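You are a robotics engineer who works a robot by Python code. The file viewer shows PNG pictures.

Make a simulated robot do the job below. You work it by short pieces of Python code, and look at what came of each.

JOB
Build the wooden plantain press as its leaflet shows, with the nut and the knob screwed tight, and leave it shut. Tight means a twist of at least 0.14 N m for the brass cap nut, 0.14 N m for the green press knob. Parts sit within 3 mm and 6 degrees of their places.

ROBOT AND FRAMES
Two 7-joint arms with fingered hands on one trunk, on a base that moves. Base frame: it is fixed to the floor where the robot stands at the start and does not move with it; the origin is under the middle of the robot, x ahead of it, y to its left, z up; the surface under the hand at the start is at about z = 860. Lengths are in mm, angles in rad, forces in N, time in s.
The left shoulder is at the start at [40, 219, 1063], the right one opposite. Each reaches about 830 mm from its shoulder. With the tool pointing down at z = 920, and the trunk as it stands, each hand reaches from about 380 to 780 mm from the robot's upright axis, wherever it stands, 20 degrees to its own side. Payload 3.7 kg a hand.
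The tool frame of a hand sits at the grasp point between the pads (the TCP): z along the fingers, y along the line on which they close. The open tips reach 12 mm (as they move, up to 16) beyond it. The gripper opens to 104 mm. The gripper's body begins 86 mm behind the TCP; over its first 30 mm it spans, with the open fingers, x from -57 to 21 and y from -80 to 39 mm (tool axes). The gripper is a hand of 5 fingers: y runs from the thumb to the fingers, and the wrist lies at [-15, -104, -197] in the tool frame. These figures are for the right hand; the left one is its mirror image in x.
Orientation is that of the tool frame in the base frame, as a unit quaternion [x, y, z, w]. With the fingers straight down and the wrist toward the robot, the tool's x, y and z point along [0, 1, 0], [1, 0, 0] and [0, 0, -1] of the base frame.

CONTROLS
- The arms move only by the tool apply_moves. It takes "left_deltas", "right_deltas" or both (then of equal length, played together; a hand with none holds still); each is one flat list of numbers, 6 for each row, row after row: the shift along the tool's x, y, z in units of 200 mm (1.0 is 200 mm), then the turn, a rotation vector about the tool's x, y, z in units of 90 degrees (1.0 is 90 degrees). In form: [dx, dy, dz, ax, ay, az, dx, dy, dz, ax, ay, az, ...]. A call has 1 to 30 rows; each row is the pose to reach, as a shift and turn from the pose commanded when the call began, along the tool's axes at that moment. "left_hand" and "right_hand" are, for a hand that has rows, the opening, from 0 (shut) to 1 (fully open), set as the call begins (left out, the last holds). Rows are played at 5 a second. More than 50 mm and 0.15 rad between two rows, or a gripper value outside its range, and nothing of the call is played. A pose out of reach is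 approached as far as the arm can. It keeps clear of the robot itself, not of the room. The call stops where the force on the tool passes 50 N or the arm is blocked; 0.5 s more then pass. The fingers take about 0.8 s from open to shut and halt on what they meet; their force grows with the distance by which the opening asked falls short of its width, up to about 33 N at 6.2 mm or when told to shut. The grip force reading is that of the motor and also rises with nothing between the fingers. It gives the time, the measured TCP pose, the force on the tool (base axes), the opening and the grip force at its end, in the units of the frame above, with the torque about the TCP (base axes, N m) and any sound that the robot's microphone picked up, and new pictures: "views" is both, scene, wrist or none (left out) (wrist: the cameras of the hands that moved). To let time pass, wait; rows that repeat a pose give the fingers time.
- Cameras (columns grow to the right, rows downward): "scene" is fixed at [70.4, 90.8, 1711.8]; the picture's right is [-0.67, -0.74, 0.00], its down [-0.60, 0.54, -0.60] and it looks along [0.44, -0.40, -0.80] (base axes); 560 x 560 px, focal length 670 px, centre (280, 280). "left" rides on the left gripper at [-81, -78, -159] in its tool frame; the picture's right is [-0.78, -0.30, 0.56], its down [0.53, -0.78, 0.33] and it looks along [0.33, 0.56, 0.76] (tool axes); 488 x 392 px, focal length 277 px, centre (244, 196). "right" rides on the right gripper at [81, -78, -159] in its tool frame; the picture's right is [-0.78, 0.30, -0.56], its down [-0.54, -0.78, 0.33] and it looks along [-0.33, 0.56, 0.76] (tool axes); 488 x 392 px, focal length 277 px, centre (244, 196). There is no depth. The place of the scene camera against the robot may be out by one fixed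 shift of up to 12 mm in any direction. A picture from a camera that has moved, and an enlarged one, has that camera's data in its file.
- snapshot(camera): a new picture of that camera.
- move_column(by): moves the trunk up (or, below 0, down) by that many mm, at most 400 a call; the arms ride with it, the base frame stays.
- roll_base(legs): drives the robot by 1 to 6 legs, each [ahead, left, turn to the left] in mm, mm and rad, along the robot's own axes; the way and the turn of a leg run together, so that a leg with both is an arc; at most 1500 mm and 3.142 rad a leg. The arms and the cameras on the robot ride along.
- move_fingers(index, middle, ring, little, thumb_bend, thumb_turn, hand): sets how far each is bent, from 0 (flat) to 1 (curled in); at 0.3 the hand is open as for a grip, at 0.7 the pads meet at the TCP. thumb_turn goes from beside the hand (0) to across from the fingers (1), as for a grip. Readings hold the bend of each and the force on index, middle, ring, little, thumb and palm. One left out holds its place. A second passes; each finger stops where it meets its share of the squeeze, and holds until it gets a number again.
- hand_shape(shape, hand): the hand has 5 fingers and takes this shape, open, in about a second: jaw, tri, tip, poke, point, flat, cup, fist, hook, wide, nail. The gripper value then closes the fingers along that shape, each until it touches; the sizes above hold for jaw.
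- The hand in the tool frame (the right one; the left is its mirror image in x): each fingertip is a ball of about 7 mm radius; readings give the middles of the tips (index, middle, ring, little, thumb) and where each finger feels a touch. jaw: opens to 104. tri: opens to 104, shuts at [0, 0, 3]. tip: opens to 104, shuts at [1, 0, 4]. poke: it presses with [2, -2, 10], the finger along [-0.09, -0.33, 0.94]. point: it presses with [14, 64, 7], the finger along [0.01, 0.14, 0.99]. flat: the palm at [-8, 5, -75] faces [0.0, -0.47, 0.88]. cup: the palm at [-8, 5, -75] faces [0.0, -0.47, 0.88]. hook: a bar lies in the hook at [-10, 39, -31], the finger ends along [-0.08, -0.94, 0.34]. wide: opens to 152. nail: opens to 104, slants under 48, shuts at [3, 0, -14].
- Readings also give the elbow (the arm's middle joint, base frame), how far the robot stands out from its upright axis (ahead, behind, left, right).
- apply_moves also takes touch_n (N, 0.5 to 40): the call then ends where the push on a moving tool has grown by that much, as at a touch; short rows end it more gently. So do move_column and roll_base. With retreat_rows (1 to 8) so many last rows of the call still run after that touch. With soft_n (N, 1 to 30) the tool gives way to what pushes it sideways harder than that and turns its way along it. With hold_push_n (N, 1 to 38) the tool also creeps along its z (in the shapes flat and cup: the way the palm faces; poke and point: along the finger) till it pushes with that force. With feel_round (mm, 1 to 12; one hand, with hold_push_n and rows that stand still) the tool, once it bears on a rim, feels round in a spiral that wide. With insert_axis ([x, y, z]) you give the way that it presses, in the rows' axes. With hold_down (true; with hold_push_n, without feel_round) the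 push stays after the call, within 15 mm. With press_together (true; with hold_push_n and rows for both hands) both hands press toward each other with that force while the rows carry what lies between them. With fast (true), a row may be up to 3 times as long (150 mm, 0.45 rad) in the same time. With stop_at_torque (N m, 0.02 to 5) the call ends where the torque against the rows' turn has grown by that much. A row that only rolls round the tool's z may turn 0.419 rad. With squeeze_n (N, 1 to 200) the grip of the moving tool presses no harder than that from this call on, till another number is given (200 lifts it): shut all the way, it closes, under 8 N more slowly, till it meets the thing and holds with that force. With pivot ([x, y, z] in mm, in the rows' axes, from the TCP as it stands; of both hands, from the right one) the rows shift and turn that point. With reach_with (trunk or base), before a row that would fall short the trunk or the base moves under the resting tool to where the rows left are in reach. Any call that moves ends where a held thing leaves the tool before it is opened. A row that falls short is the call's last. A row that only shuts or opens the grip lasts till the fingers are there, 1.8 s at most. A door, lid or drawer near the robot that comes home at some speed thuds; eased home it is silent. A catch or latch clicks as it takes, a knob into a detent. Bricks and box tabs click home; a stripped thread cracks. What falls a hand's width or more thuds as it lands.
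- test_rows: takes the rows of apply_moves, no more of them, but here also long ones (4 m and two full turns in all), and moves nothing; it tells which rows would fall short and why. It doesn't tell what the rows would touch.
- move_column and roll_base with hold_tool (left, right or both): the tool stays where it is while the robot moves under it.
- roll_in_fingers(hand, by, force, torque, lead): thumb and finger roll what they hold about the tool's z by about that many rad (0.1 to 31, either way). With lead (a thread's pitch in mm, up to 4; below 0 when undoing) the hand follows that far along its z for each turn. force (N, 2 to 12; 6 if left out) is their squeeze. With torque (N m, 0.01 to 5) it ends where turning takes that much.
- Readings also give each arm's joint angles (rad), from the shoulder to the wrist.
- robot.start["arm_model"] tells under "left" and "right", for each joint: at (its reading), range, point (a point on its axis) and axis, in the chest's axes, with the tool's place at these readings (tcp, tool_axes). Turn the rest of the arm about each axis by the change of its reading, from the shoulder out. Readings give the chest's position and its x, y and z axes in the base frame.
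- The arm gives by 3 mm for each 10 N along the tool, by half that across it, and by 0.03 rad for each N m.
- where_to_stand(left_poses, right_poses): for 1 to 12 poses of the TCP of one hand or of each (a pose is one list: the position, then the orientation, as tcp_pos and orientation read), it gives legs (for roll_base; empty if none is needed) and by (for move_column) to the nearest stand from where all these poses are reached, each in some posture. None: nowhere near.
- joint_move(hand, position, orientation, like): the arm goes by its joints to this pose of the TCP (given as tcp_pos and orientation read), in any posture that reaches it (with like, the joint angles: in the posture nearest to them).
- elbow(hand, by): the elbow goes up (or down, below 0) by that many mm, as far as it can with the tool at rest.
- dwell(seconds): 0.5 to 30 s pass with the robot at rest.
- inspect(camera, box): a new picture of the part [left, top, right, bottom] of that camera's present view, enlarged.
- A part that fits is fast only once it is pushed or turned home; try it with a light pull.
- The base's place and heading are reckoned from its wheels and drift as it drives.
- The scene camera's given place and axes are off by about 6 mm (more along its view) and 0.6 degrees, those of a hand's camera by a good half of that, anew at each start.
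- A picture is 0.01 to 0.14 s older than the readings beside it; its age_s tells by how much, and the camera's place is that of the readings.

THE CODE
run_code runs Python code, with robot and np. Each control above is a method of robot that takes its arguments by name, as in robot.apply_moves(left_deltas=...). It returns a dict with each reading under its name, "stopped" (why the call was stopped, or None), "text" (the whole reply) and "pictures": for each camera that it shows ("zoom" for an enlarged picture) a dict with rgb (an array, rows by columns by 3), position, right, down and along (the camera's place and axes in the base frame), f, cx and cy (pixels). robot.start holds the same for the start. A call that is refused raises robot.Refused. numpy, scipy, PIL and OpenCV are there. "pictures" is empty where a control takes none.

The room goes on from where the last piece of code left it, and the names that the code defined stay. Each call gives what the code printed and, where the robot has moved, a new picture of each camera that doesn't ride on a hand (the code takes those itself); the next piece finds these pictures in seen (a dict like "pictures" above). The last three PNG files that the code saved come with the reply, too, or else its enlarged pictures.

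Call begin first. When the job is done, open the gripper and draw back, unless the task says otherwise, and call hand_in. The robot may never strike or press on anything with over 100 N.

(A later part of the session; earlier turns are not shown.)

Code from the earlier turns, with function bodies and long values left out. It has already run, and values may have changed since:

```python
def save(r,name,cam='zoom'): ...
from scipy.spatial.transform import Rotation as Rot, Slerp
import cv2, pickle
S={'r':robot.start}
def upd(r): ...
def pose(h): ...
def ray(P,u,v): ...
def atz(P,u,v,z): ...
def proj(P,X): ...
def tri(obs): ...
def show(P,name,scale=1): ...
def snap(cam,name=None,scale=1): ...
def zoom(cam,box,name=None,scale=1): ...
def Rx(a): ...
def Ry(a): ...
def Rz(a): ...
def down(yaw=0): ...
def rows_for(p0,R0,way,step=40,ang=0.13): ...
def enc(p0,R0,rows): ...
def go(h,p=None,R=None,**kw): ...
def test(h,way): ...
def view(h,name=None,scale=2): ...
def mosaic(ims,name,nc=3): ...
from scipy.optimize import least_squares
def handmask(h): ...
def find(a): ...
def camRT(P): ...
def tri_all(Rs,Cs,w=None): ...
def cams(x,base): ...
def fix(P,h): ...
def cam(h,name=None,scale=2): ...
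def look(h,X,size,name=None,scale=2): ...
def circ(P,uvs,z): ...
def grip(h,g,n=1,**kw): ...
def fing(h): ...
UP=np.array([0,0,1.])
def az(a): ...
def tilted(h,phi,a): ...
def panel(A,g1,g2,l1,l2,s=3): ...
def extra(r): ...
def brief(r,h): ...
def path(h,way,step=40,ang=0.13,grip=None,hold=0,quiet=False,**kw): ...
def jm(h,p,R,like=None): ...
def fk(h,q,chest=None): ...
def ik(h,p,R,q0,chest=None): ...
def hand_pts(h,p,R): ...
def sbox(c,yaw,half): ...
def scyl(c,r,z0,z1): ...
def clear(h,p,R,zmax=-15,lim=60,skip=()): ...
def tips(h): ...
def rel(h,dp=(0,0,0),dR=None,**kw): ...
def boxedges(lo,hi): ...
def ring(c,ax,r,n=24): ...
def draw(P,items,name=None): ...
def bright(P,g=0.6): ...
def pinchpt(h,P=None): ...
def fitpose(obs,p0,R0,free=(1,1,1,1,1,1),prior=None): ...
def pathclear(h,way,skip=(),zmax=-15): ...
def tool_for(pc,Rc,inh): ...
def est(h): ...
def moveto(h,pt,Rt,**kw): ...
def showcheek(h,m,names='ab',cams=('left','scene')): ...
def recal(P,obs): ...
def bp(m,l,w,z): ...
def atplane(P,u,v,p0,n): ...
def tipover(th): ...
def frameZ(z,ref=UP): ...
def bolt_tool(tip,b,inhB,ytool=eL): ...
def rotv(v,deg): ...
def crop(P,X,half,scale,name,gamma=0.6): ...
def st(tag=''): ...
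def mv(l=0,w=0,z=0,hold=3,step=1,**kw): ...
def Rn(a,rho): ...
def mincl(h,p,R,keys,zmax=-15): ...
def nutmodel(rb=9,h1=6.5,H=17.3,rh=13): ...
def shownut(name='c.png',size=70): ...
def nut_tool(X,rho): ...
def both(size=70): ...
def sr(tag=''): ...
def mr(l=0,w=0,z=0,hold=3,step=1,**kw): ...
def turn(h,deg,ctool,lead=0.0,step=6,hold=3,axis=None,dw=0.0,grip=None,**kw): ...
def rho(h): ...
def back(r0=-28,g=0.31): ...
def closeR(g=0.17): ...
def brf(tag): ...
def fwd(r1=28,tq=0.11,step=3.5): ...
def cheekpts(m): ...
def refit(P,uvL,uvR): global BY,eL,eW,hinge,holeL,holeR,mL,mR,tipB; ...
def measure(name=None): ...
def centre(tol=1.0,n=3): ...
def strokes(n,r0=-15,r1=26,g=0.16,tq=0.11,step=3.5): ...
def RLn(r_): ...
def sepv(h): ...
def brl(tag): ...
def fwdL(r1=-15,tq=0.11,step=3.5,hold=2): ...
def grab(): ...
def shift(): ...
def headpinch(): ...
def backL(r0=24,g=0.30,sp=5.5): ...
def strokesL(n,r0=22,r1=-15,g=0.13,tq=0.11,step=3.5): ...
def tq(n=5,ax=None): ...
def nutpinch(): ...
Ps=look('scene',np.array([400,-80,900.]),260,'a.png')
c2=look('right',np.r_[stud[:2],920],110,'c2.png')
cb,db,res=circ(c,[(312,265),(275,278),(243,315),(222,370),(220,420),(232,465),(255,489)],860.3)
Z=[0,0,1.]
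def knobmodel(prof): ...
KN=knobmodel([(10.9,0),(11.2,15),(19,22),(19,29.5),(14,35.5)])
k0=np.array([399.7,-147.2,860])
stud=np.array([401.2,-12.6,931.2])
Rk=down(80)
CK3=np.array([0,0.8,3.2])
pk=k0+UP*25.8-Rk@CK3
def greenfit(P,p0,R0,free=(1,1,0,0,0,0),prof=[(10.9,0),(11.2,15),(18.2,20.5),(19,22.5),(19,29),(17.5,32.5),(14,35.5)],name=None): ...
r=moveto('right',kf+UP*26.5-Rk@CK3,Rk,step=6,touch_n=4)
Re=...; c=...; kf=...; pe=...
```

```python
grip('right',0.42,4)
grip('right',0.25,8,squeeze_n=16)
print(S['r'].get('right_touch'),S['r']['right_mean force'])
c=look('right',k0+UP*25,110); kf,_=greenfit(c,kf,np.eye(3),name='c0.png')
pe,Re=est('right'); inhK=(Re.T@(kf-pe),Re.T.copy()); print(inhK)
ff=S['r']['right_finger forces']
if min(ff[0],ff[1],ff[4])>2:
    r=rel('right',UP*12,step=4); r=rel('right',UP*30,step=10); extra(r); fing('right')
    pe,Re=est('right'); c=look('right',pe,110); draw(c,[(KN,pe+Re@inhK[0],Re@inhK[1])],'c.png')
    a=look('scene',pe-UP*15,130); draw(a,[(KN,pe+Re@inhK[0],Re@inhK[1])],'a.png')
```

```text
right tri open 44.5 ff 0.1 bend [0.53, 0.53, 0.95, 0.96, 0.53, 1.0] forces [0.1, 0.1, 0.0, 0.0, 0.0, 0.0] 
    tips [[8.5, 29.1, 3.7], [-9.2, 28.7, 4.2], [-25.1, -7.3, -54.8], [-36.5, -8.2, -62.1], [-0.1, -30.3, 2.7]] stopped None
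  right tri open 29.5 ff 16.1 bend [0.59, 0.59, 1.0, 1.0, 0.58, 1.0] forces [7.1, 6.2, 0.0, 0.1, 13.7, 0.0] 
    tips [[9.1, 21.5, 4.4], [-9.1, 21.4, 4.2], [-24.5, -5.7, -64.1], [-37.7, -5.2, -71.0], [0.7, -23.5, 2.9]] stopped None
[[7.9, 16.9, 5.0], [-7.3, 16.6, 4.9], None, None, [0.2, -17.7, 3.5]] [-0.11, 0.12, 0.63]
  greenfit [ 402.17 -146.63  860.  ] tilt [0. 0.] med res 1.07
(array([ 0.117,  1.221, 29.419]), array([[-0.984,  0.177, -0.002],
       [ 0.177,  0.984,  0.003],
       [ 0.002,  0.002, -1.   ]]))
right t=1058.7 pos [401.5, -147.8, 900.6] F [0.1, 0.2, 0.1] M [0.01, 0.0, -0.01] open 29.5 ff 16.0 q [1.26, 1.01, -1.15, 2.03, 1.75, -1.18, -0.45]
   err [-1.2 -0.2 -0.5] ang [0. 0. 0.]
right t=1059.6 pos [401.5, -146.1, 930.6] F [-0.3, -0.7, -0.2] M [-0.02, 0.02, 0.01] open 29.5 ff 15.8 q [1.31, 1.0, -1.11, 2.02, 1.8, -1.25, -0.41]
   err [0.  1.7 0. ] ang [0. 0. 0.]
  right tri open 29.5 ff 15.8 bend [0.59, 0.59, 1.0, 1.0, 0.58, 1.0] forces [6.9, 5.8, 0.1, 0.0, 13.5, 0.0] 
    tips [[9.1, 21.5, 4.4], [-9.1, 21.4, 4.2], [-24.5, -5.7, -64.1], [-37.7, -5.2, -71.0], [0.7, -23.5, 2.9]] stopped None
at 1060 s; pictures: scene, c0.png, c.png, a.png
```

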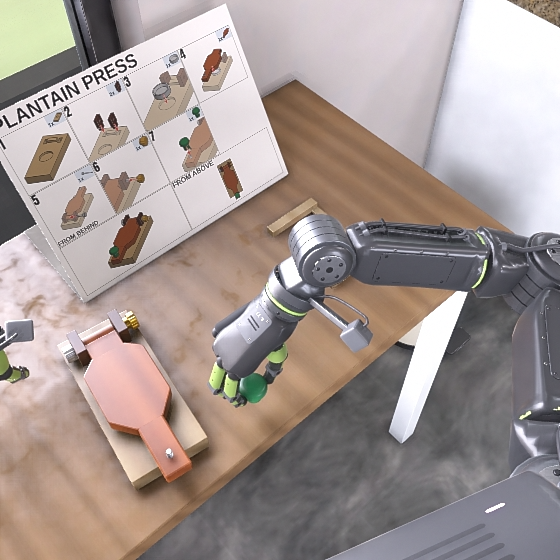

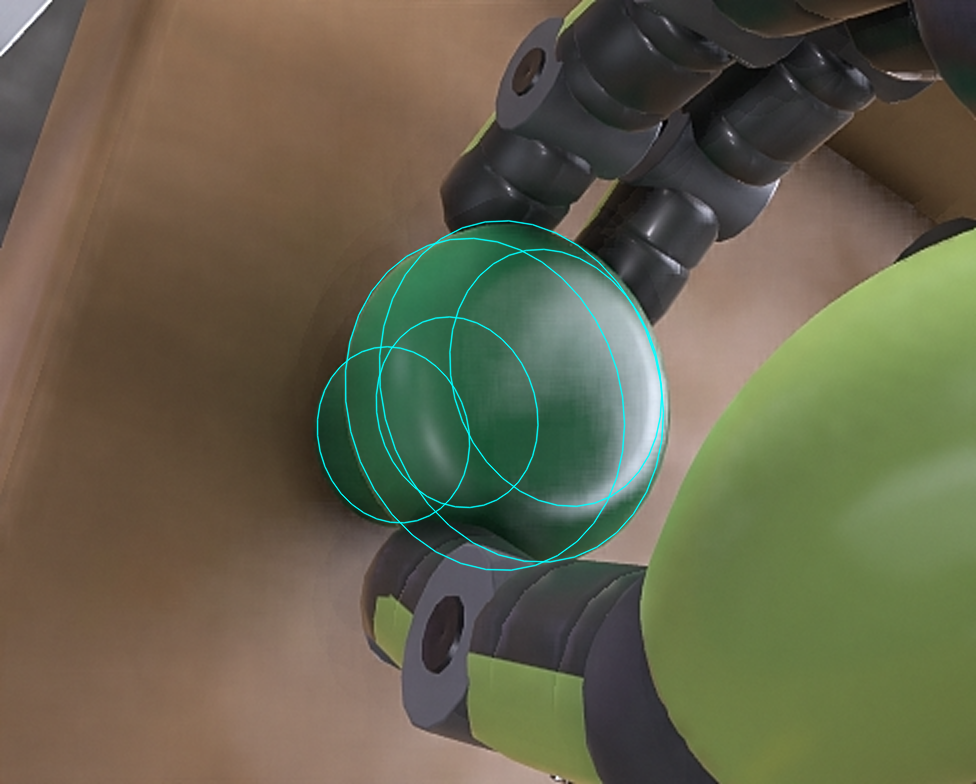

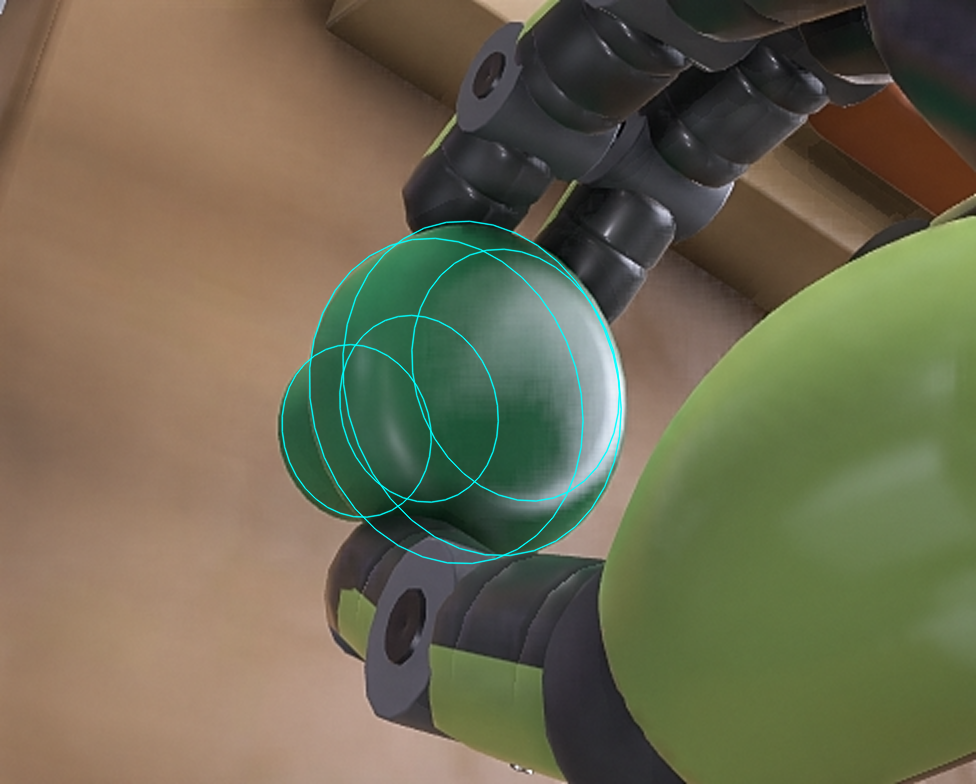

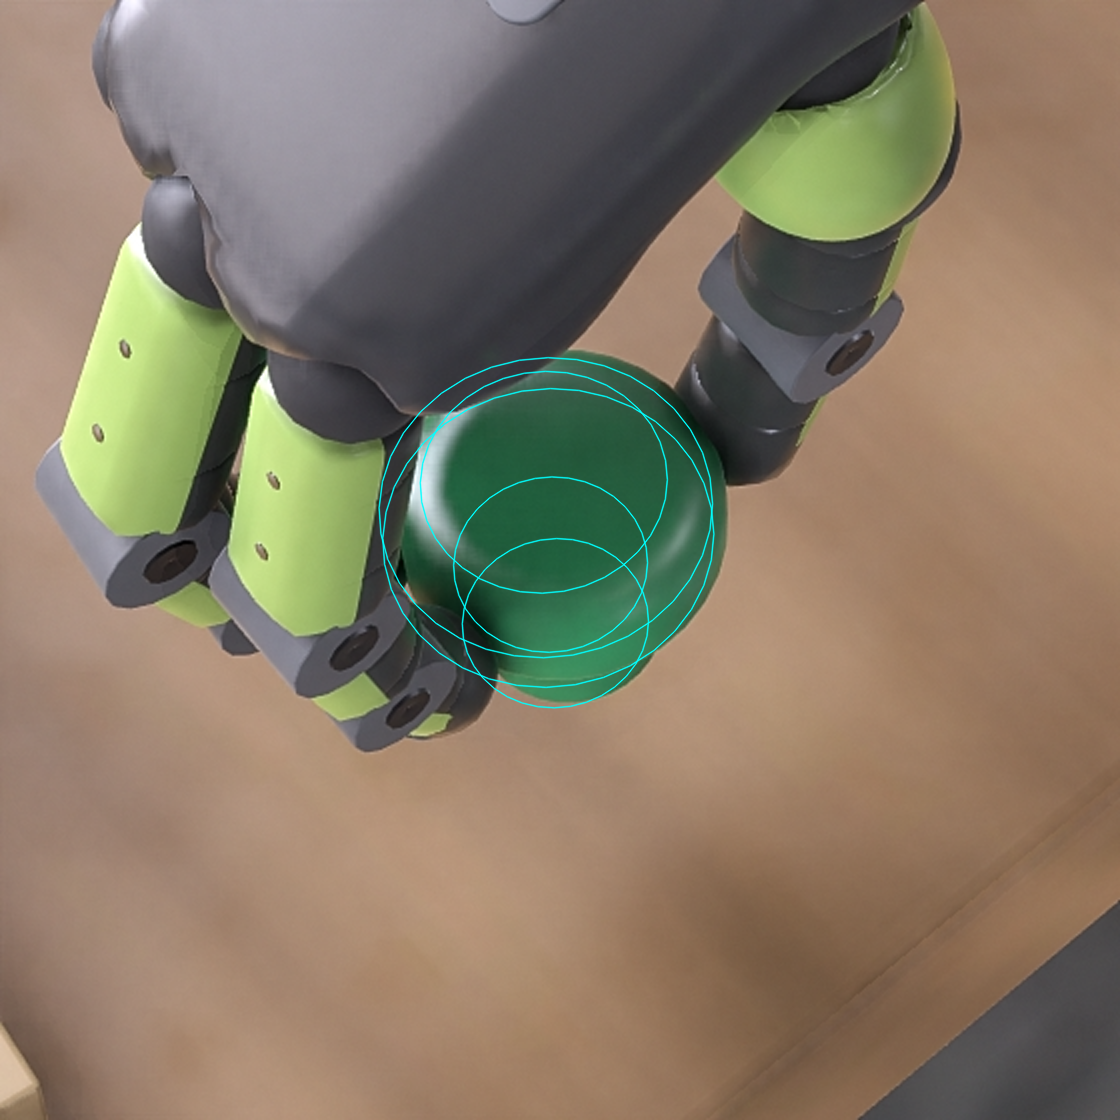

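```python
r=upd(robot.elbow(hand='left',by=-80)); print(r['left_joint angles'])
wayL=[(np.array([580,130,1010.]),rotv(UP,-40)@down(0)),(np.array([490,140,990.]),tilted('left',-10,20)),(np.array([440,115,962.]),tilted('left',-12,48))]
pathclear('left',wayL); test('left',wayL)
r=path('left',wayL); extra(r)
def knob_tool(X,psi):
    R=down(psi); return X-R@inhK[0],R
p0,R0=pose('right')
wayR=[(np.r_[p0[:2],985],R0),knob_tool(stud+UP*22,125),knob_tool(stud+UP*12,125)]
test('right',wayR)
r=path('right',wayR,step=25); extra(r)
def viewK(size=70):
    pe,Re=est('right'); pk_=pe+Re@inhK[0]; Rk_=Re@inhK[1]
    it=[(KN,pk_,Rk_),(ring(stud,UP,4)+[(stud,stud-UP*13)],np.zeros(3),np.eye(3),(255,0,0))]
    b=look('left',stud+UP*8,size); draw(b,it,'b.png'); a=look('scene',stud,115); draw(a,it,'a.png'); c=look('right',stud,size+20); draw(c,it,'c.png')
    print('foot-stud',(pk_-stud).round(2),'tilt',np.degrees(Rk_[:2,2]).round(2)); return a,b,c
a,b,c=viewK(80)
```

```text
[1.719, 0.579, -1.628, 1.487, 1.292, -0.876, 1.004]
  pathclear {}
every row is in reach
left fingertips at the last pose, as now bent (base frame): [[438.0, 90.0, 958.0], [412.0, 126.0, 999.0], [418.0, 128.0, 1016.0], [421.0, 129.0, 1029.0], [448.0, 142.0, 959.0]]
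left t=1065.8 pos [440.1, 116.8, 959.3] F [0.1, 0.6, -0.2] M [0.0, 0.03, -0.03] open 39.4 ff 0.1 q [1.48, 1.16, -1.4, 2.29, 1.43, -0.67, -0.87]
   err [ 0.1  1.8 -2.7] ang [0.2  0.16 0.01]
every row is in reach
right fingertips at the last pose, as now bent (base frame): [[382.0, -2.0, 969.0], [397.0, 8.0, 969.0], [425.0, -4.0, 1038.0], [435.0, 2.0, 1044.0], [414.0, -34.0, 970.0]]
right t=1069.0 pos [400.4, -14.4, 972.9] F [-0.6, -0.8, -0.9] M [-0.02, 0.01, 0.01] open 28.9 ff 15.6 q [1.45, 0.41, -1.13, 1.58, 2.01, -1.6, -0.94]
   err [-1.6 -0.9  0.3] ang [-0.07  0.22  0.17]
foot-stud [-0.95 -1.02 12.59] tilt [0.23 0.25]
at 1069 s; pictures: scene, b.png, a.png, c.png
```

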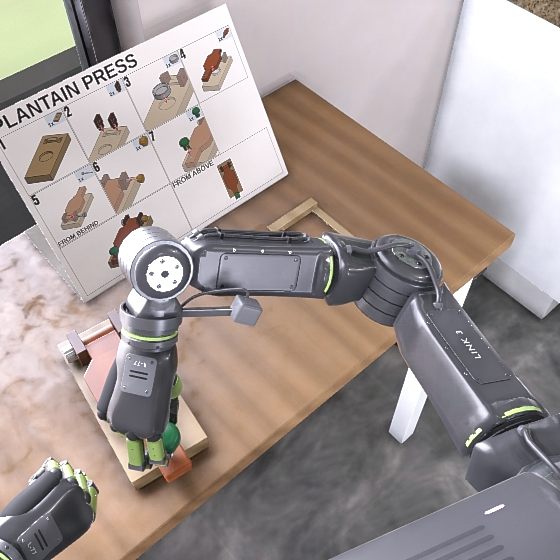

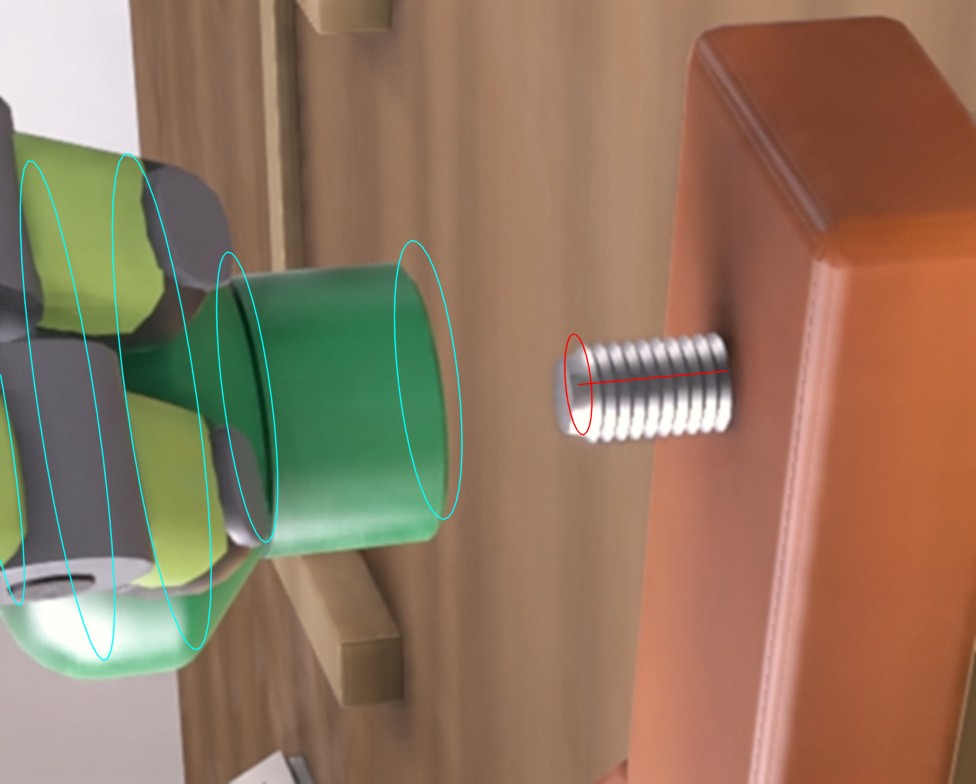

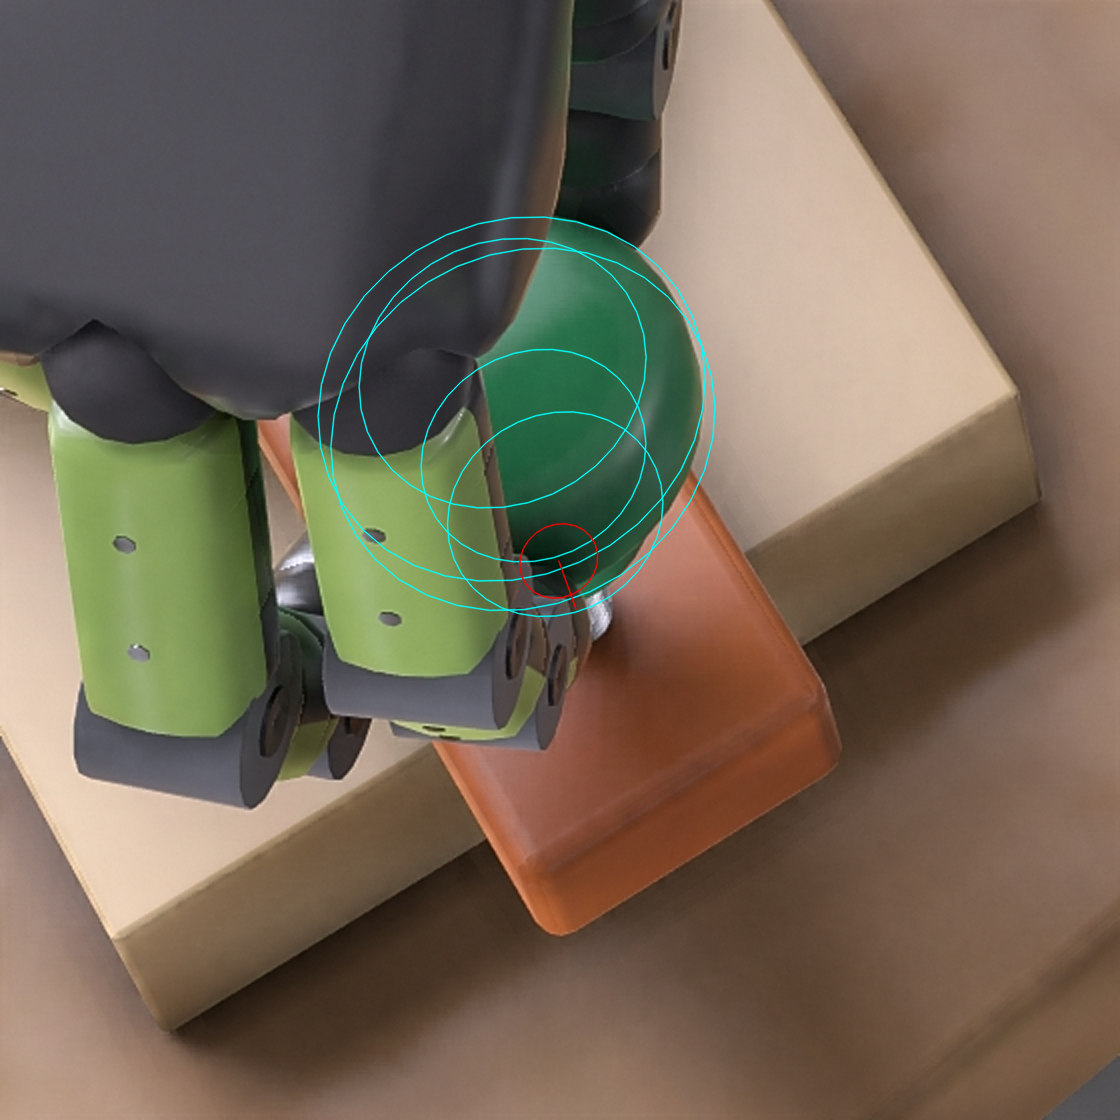

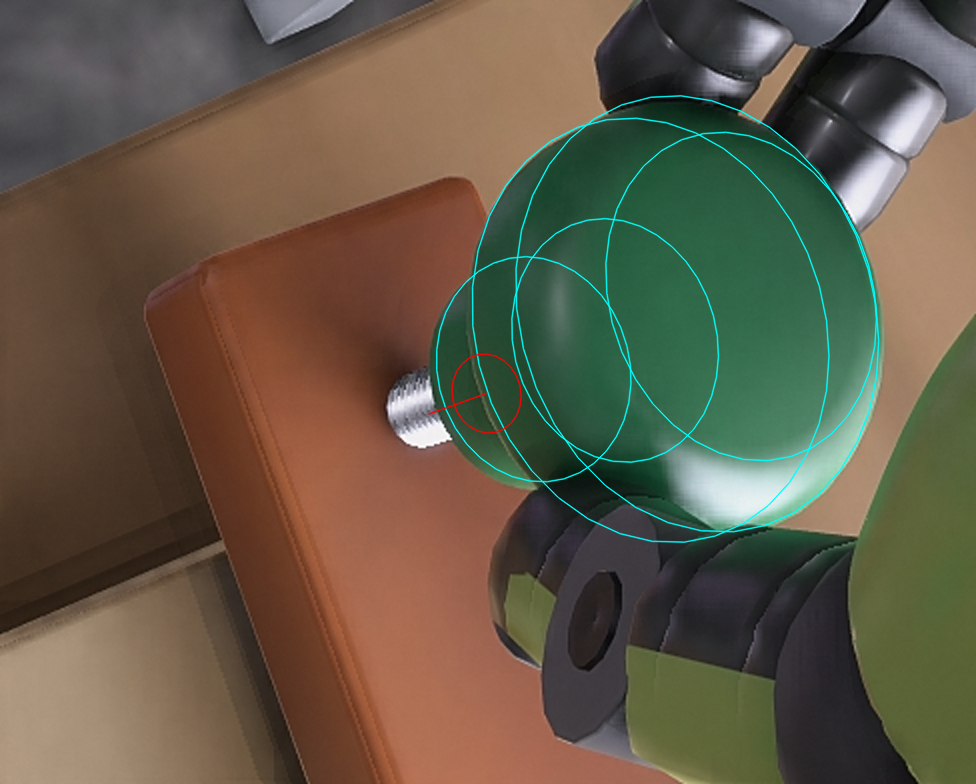

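```python
def sk(tag=''):
    r=S['r']; p,R=pose('right'); d=p+R@inhK[0]-stud
    print(tag,'t',r['time'],'foot',d.round(1),'psi %.0f'%np.degrees(np.arctan2(R[1,1],R[0,1])),'FR',r.get('right_mean force'),'M',r['right_moment'],'ff',[r['right_finger forces'][i] for i in (0,1,4)])
def mk(x=0,y=0,z=0,hold=3,step=1,**kw):
    p0,R0=pose('right'); rows=rows_for(p0,R0,[(p0+np.array([x,y,z],float),R0)],step,0.1); rows+=[rows[-1]]*hold
    r=upd(robot.apply_moves(right_deltas=enc(p0,R0,rows),**kw)); extra(r); sk('mk %s'%((x,y,z),)); return r
mk(0.3,0.3,-10,step=2.5)
a,b,c=viewK(55)
```

```text
mk (0.3, 0.3, -10) t 1070.7 foot [-0.1 -0.7  1. ] psi 125 FR [0.11, 0.31, -0.2] M [0.03, 0.0, 0.01] ff [7.1, 6.5, 13.7]
foot-stud [-0.17 -0.48  1.18] tilt [0.29 0.17]
at 1071 s; pictures: scene, b.png, a.png, c.png
```

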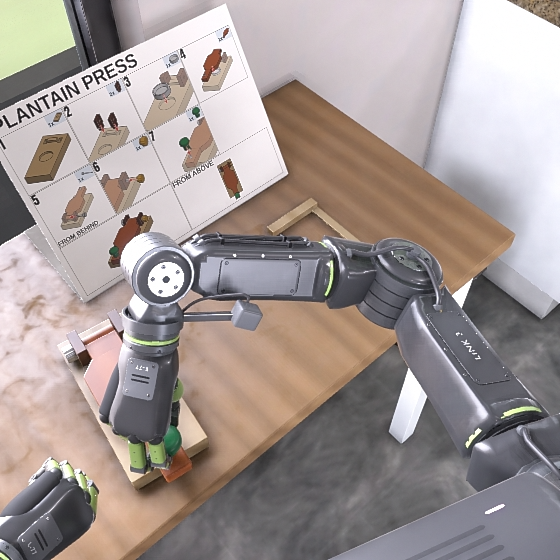

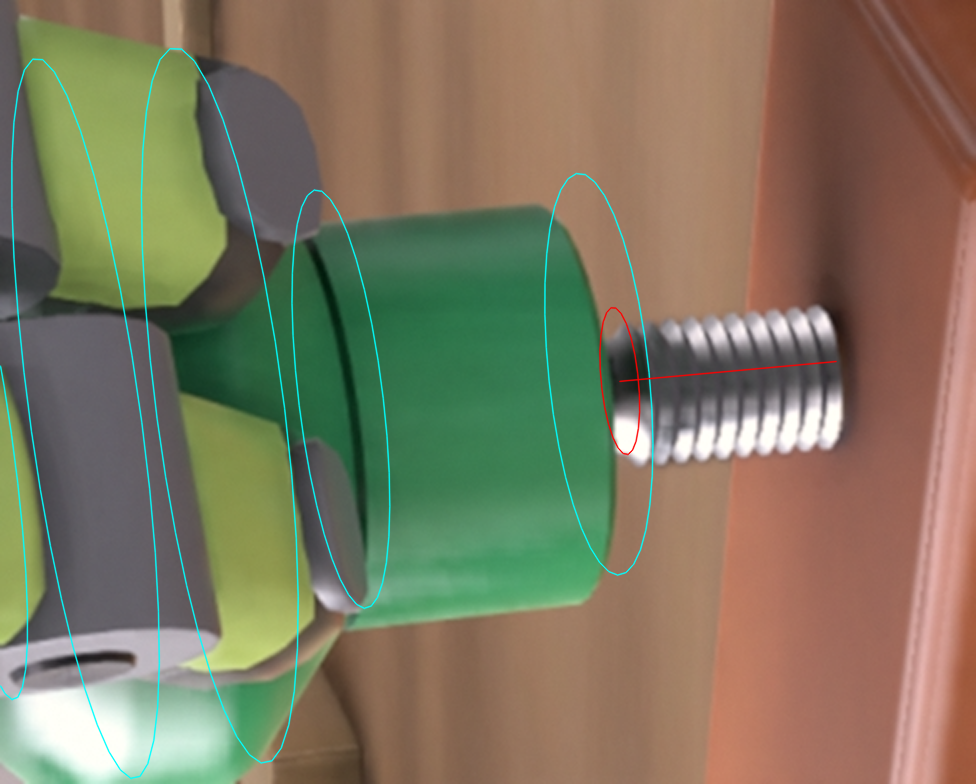

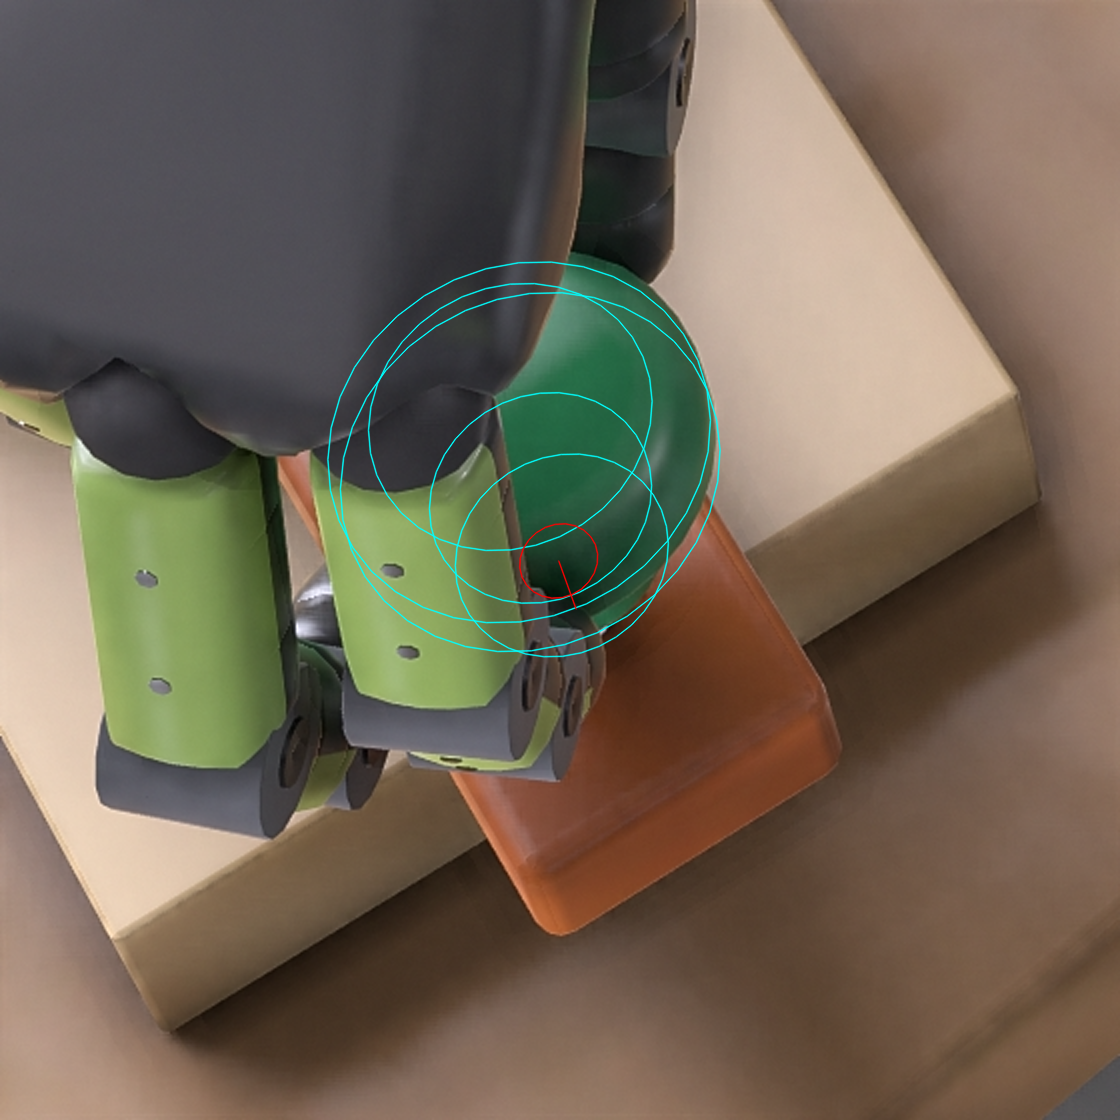

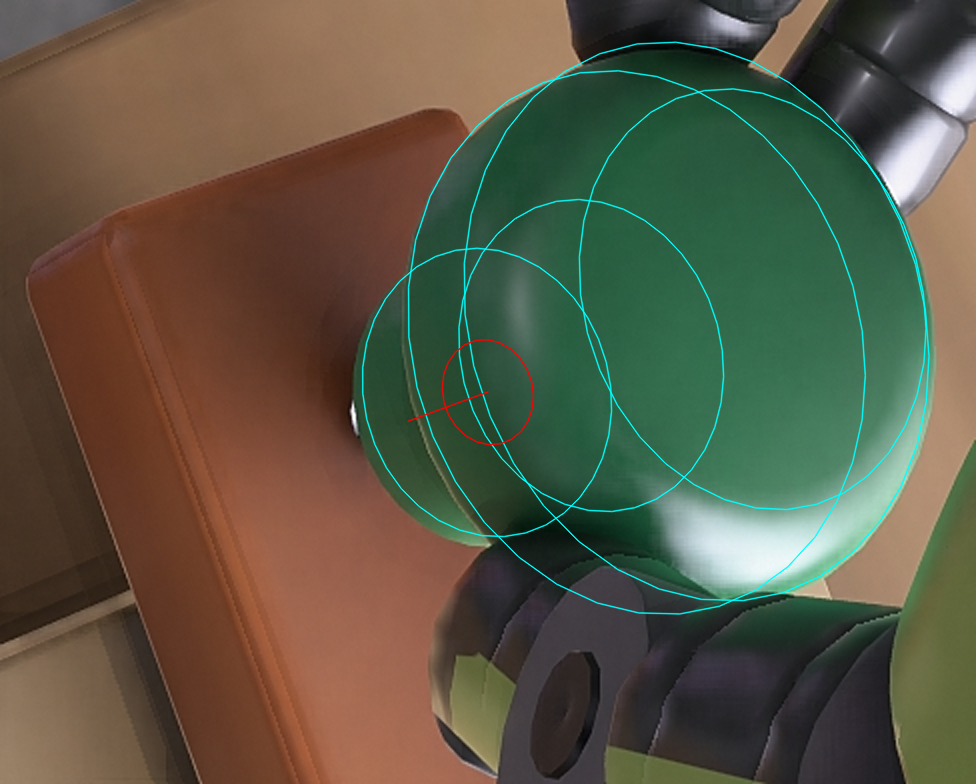

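```python
for i in range(16):
    r=mk(0,0,-1.1,hold=3,step=1.1)
    if r['right_mean force'][2]>3: break
a,b,c=viewK(55)
```

```text
mk (0, 0, -1.1) t 1071.6 foot [ 1.5 -0.9  0.6] psi 125 FR [-0.21, 0.06, -0.16] M [0.0, -0.02, -0.01] ff [7.2, 6.4, 13.7]
mk (0, 0, -1.1) t 1072.5 foot [-1.4 -0.2 -0.4] psi 125 FR [-0.23, 0.41, -0.18] M [0.0, -0.01, 0.01] ff [7.3, 6.7, 13.7]
mk (0, 0, -1.1) t 1073.4 foot [ 0.8  0.6 -1. ] psi 125 FR [-0.48, 0.45, 0.68] M [0.02, 0.0, 0.0] ff [7.4, 6.7, 13.7]
mk (0, 0, -1.1) t 1074.3 foot [ 0.9  0.9 -1.5] psi 125 FR [-0.76, 0.77, 1.44] M [0.01, 0.03, -0.02] ff [7.5, 6.9, 14.0]
mk (0, 0, -1.1) t 1075.2 foot [ 0.4 -0.8 -2.8] psi 125 FR [-0.36, 0.55, 0.14] M [-0.02, 0.01, -0.01] ff [6.9, 7.0, 13.6]
mk (0, 0, -1.1) t 1076.1 foot [ 1.7 -0.6 -3.8] psi 125 FR [-0.91, 0.25, 0.06] M [-0.01, 0.01, -0.02] ff [7.6, 6.5, 13.6]
mk (0, 0, -1.1) t 1077.0 foot [ 0.1 -2.2 -6. ] psi 125 FR [-0.37, 0.77, -0.32] M [-0.02, 0.0, -0.03] ff [7.4, 6.6, 13.6]
mk (0, 0, -1.1) t 1077.9 foot [ 0.5 -2.7 -6.4] psi 125 FR [0.37, 0.55, -0.52] M [-0.01, 0.01, 0.02] ff [7.3, 6.7, 13.6]
mk (0, 0, -1.1) t 1078.8 foot [-0.7 -1.2 -7.9] psi 125 FR [-1.01, 0.07, 0.06] M [-0.01, 0.01, 0.05] ff [7.6, 6.6, 13.7]
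mk (0, 0, -1.1) t 1079.7 foot [ 0.7 -0.4 -8. ] psi 125 FR [-1.83, -0.07, 1.81] M [0.01, 0.01, 0.05] ff [8.2, 6.7, 13.9]
mk (0, 0, -1.1) t 1080.7 foot [-0.1 -0.2 -8.8] psi 125 FR [-2.25, 0.11, 3.36] M [-0.02, -0.04, -0.04] ff [8.4, 7.0, 14.6]
foot-stud [ 0.61 -0.62 -8.16] tilt [0.21 0.26]
at 1081 s; pictures: scene, b.png, a.png, c.png
```

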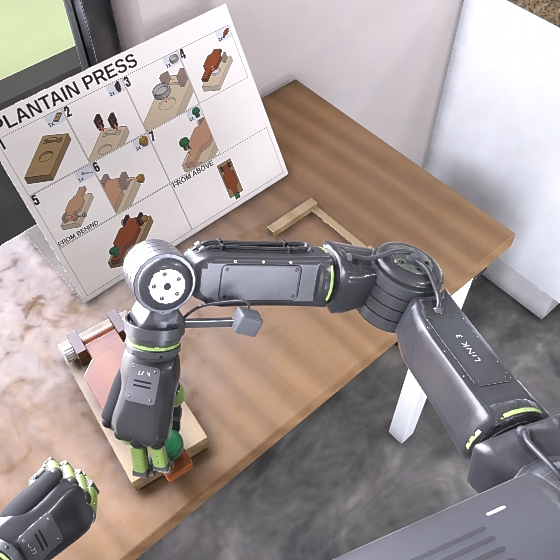

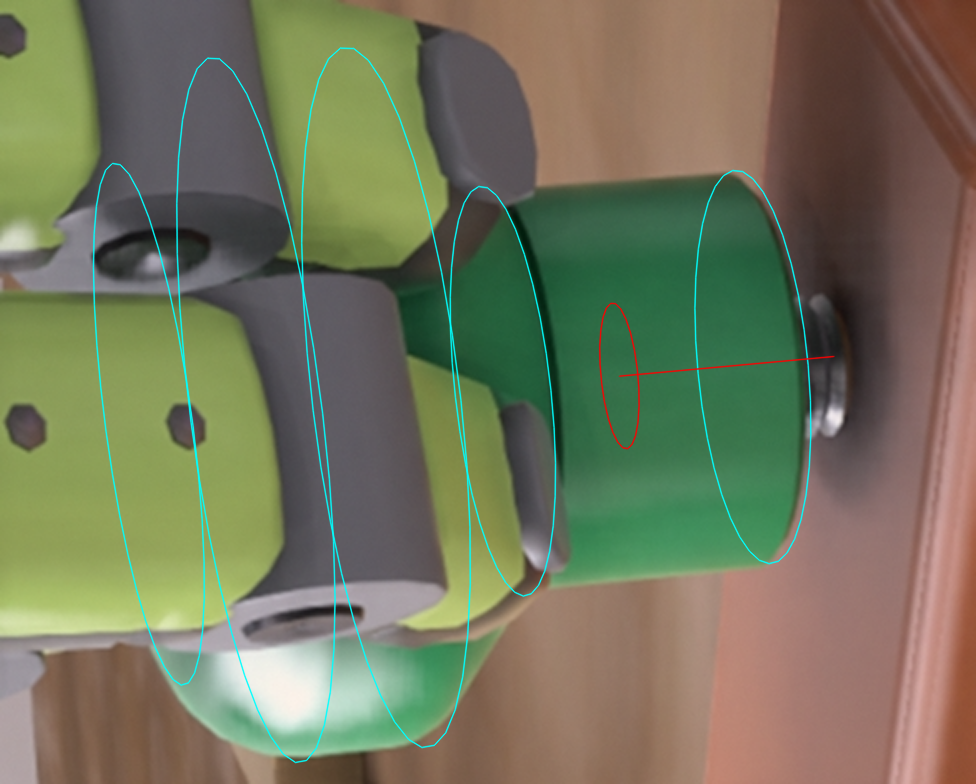

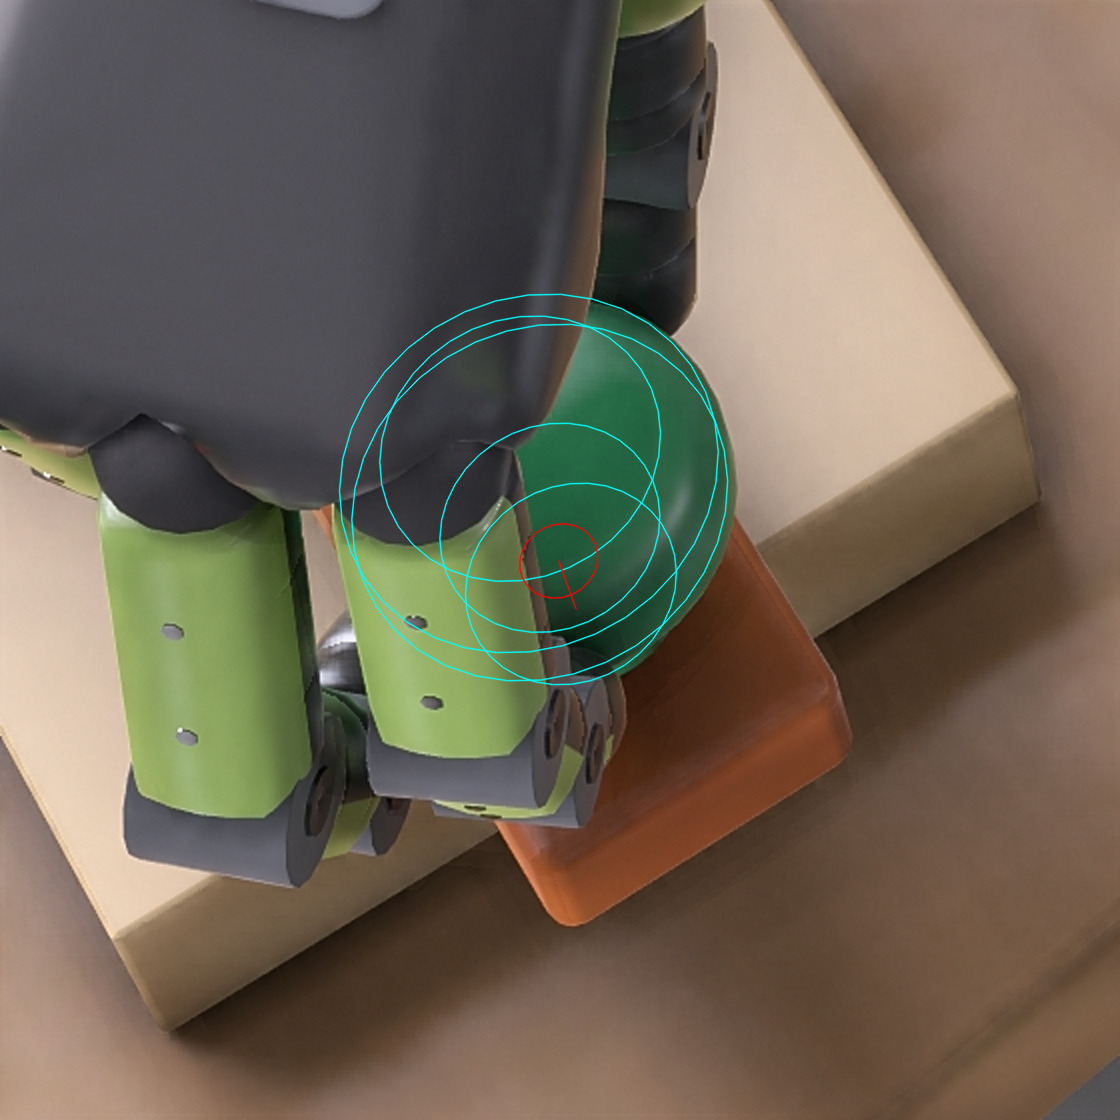

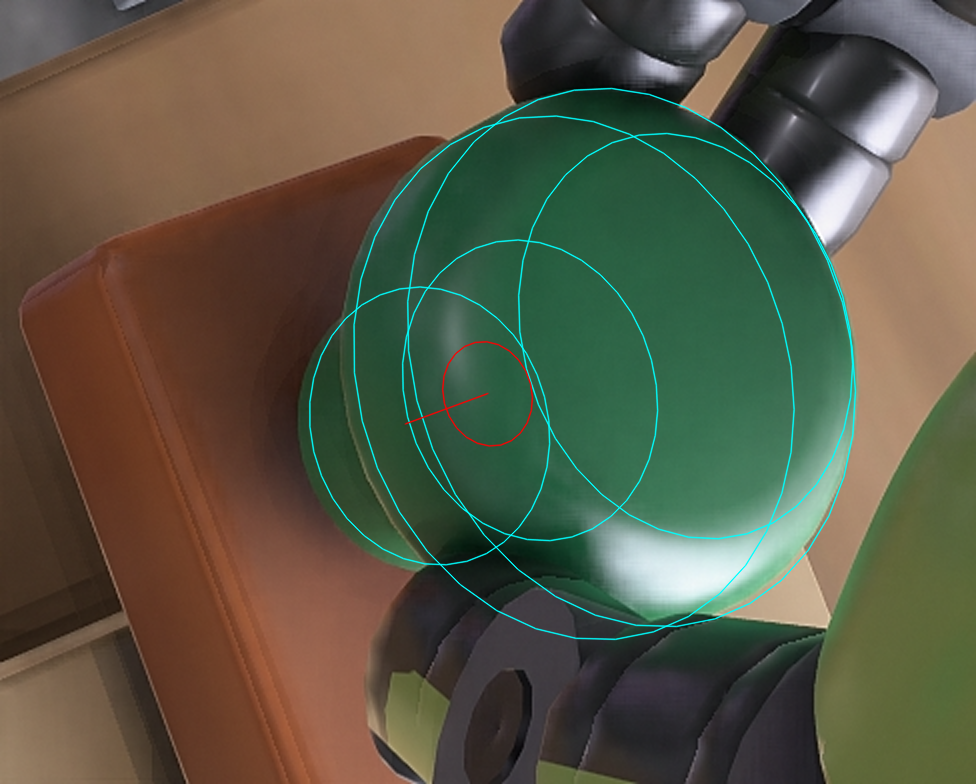

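```python
mk(-0.6,0,0)
cK=inhK[0]*[1,1,0]+[0,0,3.2]
def psi(): p,R=pose('right'); return np.degrees(np.arctan2(R[1,1],R[0,1]))
KT={'deg':0.0}
def fwdK(p1,tq=0.12,step=5,hold=2):
    a0=psi(); kw={} if tq is None else {'stop_at_torque':tq}
    r=turn('right',a0-p1,cK,lead=1.25,step=step,hold=hold,axis=-UP,**kw); KT['deg']+=a0-psi(); return r
for p1 in (90,52,15):
    r=fwdK(p1); sk('turn')
    if r['stopped']: break
b=look('left',stud-UP*5,55,'b0.png')
for i in range(7):
    r=mk(0,0,0.9)
    if r['right_mean force'][2]<-0.9: break
b=look('left',stud-UP*5,55,'b.png')
```

```text
mk (-0.6, 0, 0) t 1081.6 foot [-0.6 -0.7 -9.1] psi 125 FR [-0.97, -0.1, 2.33] M [-0.05, -0.02, 0.0] ff [7.6, 7.1, 14.4]
turn t 1083.7 foot [ 0.2 -0.3 -9.6] psi 90 FR [-0.71, 0.62, 2.73] M [0.0, 0.0, 0.02] ff [7.9, 7.1, 14.3]
turn t 1085.8 foot [-0.9 -0.7 -9.2] psi 52 FR [0.78, -0.66, 1.92] M [0.03, -0.02, 0.02] ff [7.9, 7.1, 13.7]
turn t 1088.1 foot [  0.9  -0.9 -10.7] psi 15 FR [-0.42, 0.06, 2.98] M [0.01, -0.04, 0.01] ff [7.9, 7.8, 15.0]
mk (0, 0, 0.9) t 1089.0 foot [  1.   -0.8 -10.2] psi 15 FR [-0.77, 0.28, 2.06] M [0.05, 0.0, 0.03] ff [8.0, 7.7, 14.7]
mk (0, 0, 0.9) t 1089.9 foot [-0.5 -1.1 -8.3] psi 15 FR [0.33, 0.46, 1.25] M [0.02, -0.03, 0.05] ff [8.3, 7.8, 14.1]
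mk (0, 0, 0.9) t 1090.8 foot [ 0.9  0.  -7.3] psi 15 FR [0.34, -0.07, -0.44] M [-0.02, -0.02, 0.03] ff [7.8, 7.4, 13.9]
mk (0, 0, 0.9) t 1091.7 foot [-0.6 -0.6 -7. ] psi 15 FR [0.3, 0.01, -1.25] M [0.02, -0.02, 0.05] ff [7.6, 6.1, 13.0]
at 1092 s; pictures: scene, b0.png, b.png
```

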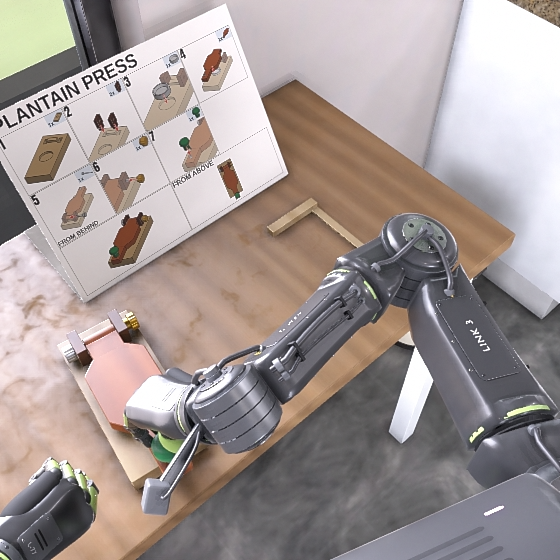

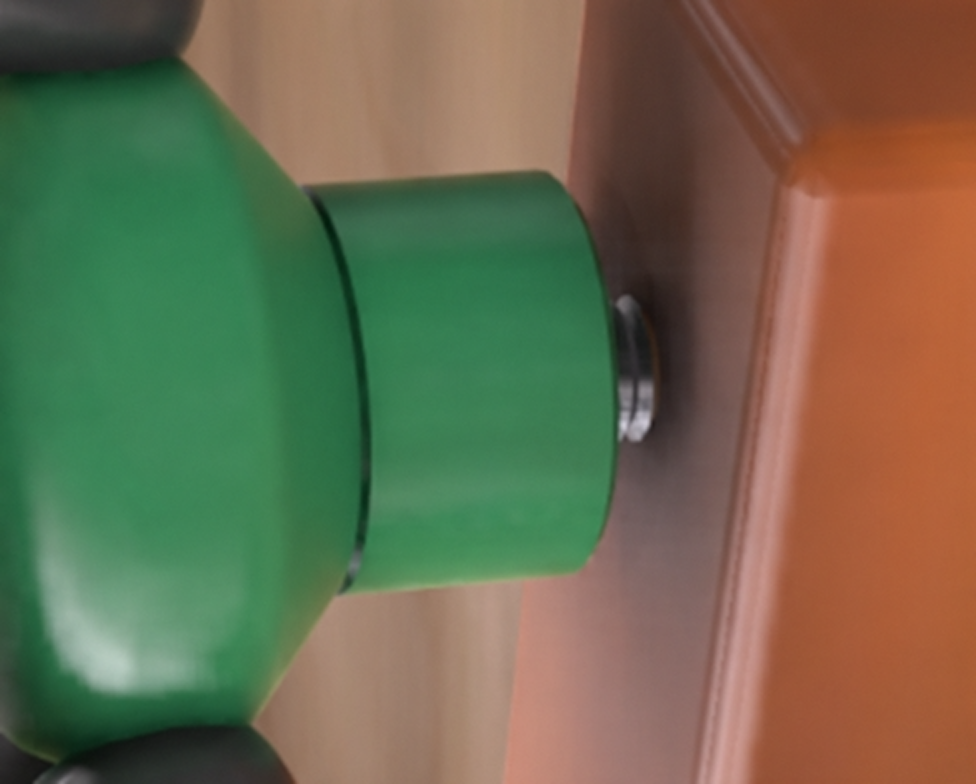

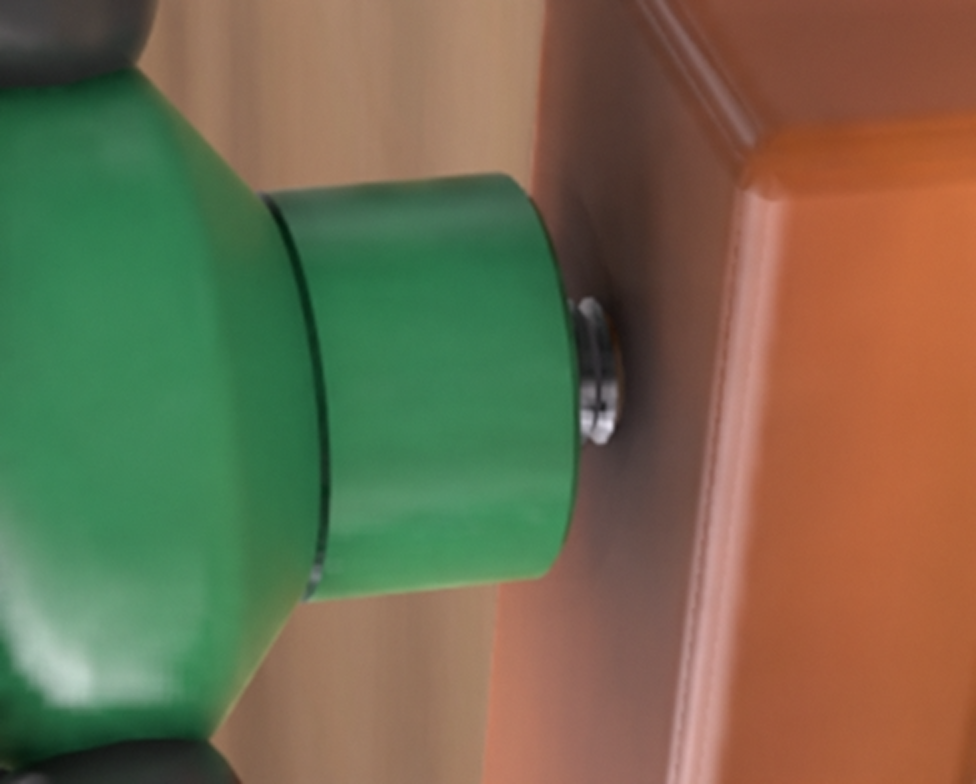

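```python
mk(0,0,-2.4)
KT['xy']=stud[:2]+np.array([0.3,-0.7]); KT['gap0']=4.6; KT['deg0']=KT['deg']
def kcentre(): return np.r_[KT['xy'],917.8+max(0,KT['gap0']-(KT['deg']-KT['deg0'])/360*1.25)+25.8]
def backK(p1=125,g=0.52,sp=9):
    p0,R0=pose('right'); c0=p0+R0@cK; a0=psi(); n=max(2,int(np.ceil(abs(p1-a0)/sp))); X=kcentre()
    rows=[(p0,R0)]*3
    for i in range(1,n+1):
        R=down(a0+(p1-a0)*i/n); rows.append((c0+(X-c0)*min(1,2*i/n)-R@cK,R))
    rows+=[rows[-1]]*2
    r=upd(robot.apply_moves(right_deltas=enc(p0,R0,rows),right_hand=g)); extra(r)
    for i in range(2):
        p,R=est('right'); e=X-(p+R@cK)
        if np.linalg.norm(e)<1.3: break
        p0,R0=pose('right'); r=upd(robot.apply_moves(right_deltas=enc(p0,R0,[(p0+0.7*e,R0)]*3)))
    return r
def brk(tag):
    r=S['r']; p,R=pose('right'); e=p+R@cK-kcentre()
    print(tag,'t',r['time'],'tot %.0f psi %.0f'%(KT['deg'],psi()),'e',e.round(1),'ff',[r['right_finger forces'][i] for i in (0,1,4)],'sep %.1f'%sepv('right'),'F',np.round(r['right_mean force'],1),'Mz',r['right_moment'][2],'elb',r['right_elbow'][2])
def strokesK(n,p0=125,p1=15,g=0.25,tq=0.11,step=5):
    for i in range(n):
        backK(p0)
        r=upd(robot.apply_moves(right_deltas=[0.]*30,right_hand=g,squeeze_n=16)); ff=r['right_finger forces']
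        if sepv('right')<42 or min(ff[0],ff[1],ff[4])<1.5: brk('grip odd'); return False
        r=fwdK(p1,tq,step); brk('s%d'%i)
        if r['stopped']: return False
        p,R=est('right'); KT['xy']=0.6*KT['xy']+0.4*(p+R@cK)[:2]
    return True
ok=strokesK(5)
b=look('left',stud-UP*5,55,'b.png'); print(S['r']['right_joint angles'])
```

```text
mk (0, 0, -2.4) t 1093.0 foot [-0.5  0.7 -7.7] psi 15 FR [-0.12, -0.09, 1.78] M [-0.01, -0.03, -0.01] ff [7.2, 6.3, 13.9]
s0 t 1105.3 tot 220 psi 15 e [ 0.   0.5 -0.8] ff [7.8, 6.6, 13.1] sep 46.2 F [-0.  -0.1  0. ] Mz 0.0 elb 1095.5
s1 t 1117.5 tot 330 psi 15 e [ 0.1 -0.3  0.5] ff [9.0, 7.4, 13.9] sep 45.5 F [ 0.5 -0.2  2.5] Mz 0.02 elb 1095.9
s2 t 1130.4 tot 440 psi 15 e [-1.4 -0.   0.4] ff [7.2, 5.7, 12.9] sep 43.9 F [ 0.1 -0.7  0.2] Mz 0.03 elb 1094.3
s3 t 1141.9 tot 549 psi 15 e [ 0.1 -0.   0.8] ff [8.1, 6.3, 13.4] sep 44.5 F [ 1.5 -0.8  1. ] Mz 0.0 elb 1084.2
s4 t 1153.2 tot 660 psi 15 e [ 0.9 -0.7 -0.1] ff [8.0, 7.5, 12.5] sep 43.4 F [ 2.4 -0.9  0.2] Mz 0.02 elb 1097.0
[1.52, 0.459, -1.358, 2.206, 1.002, -1.669, 1.401]
at 1153 s; pictures: scene, b.png
```

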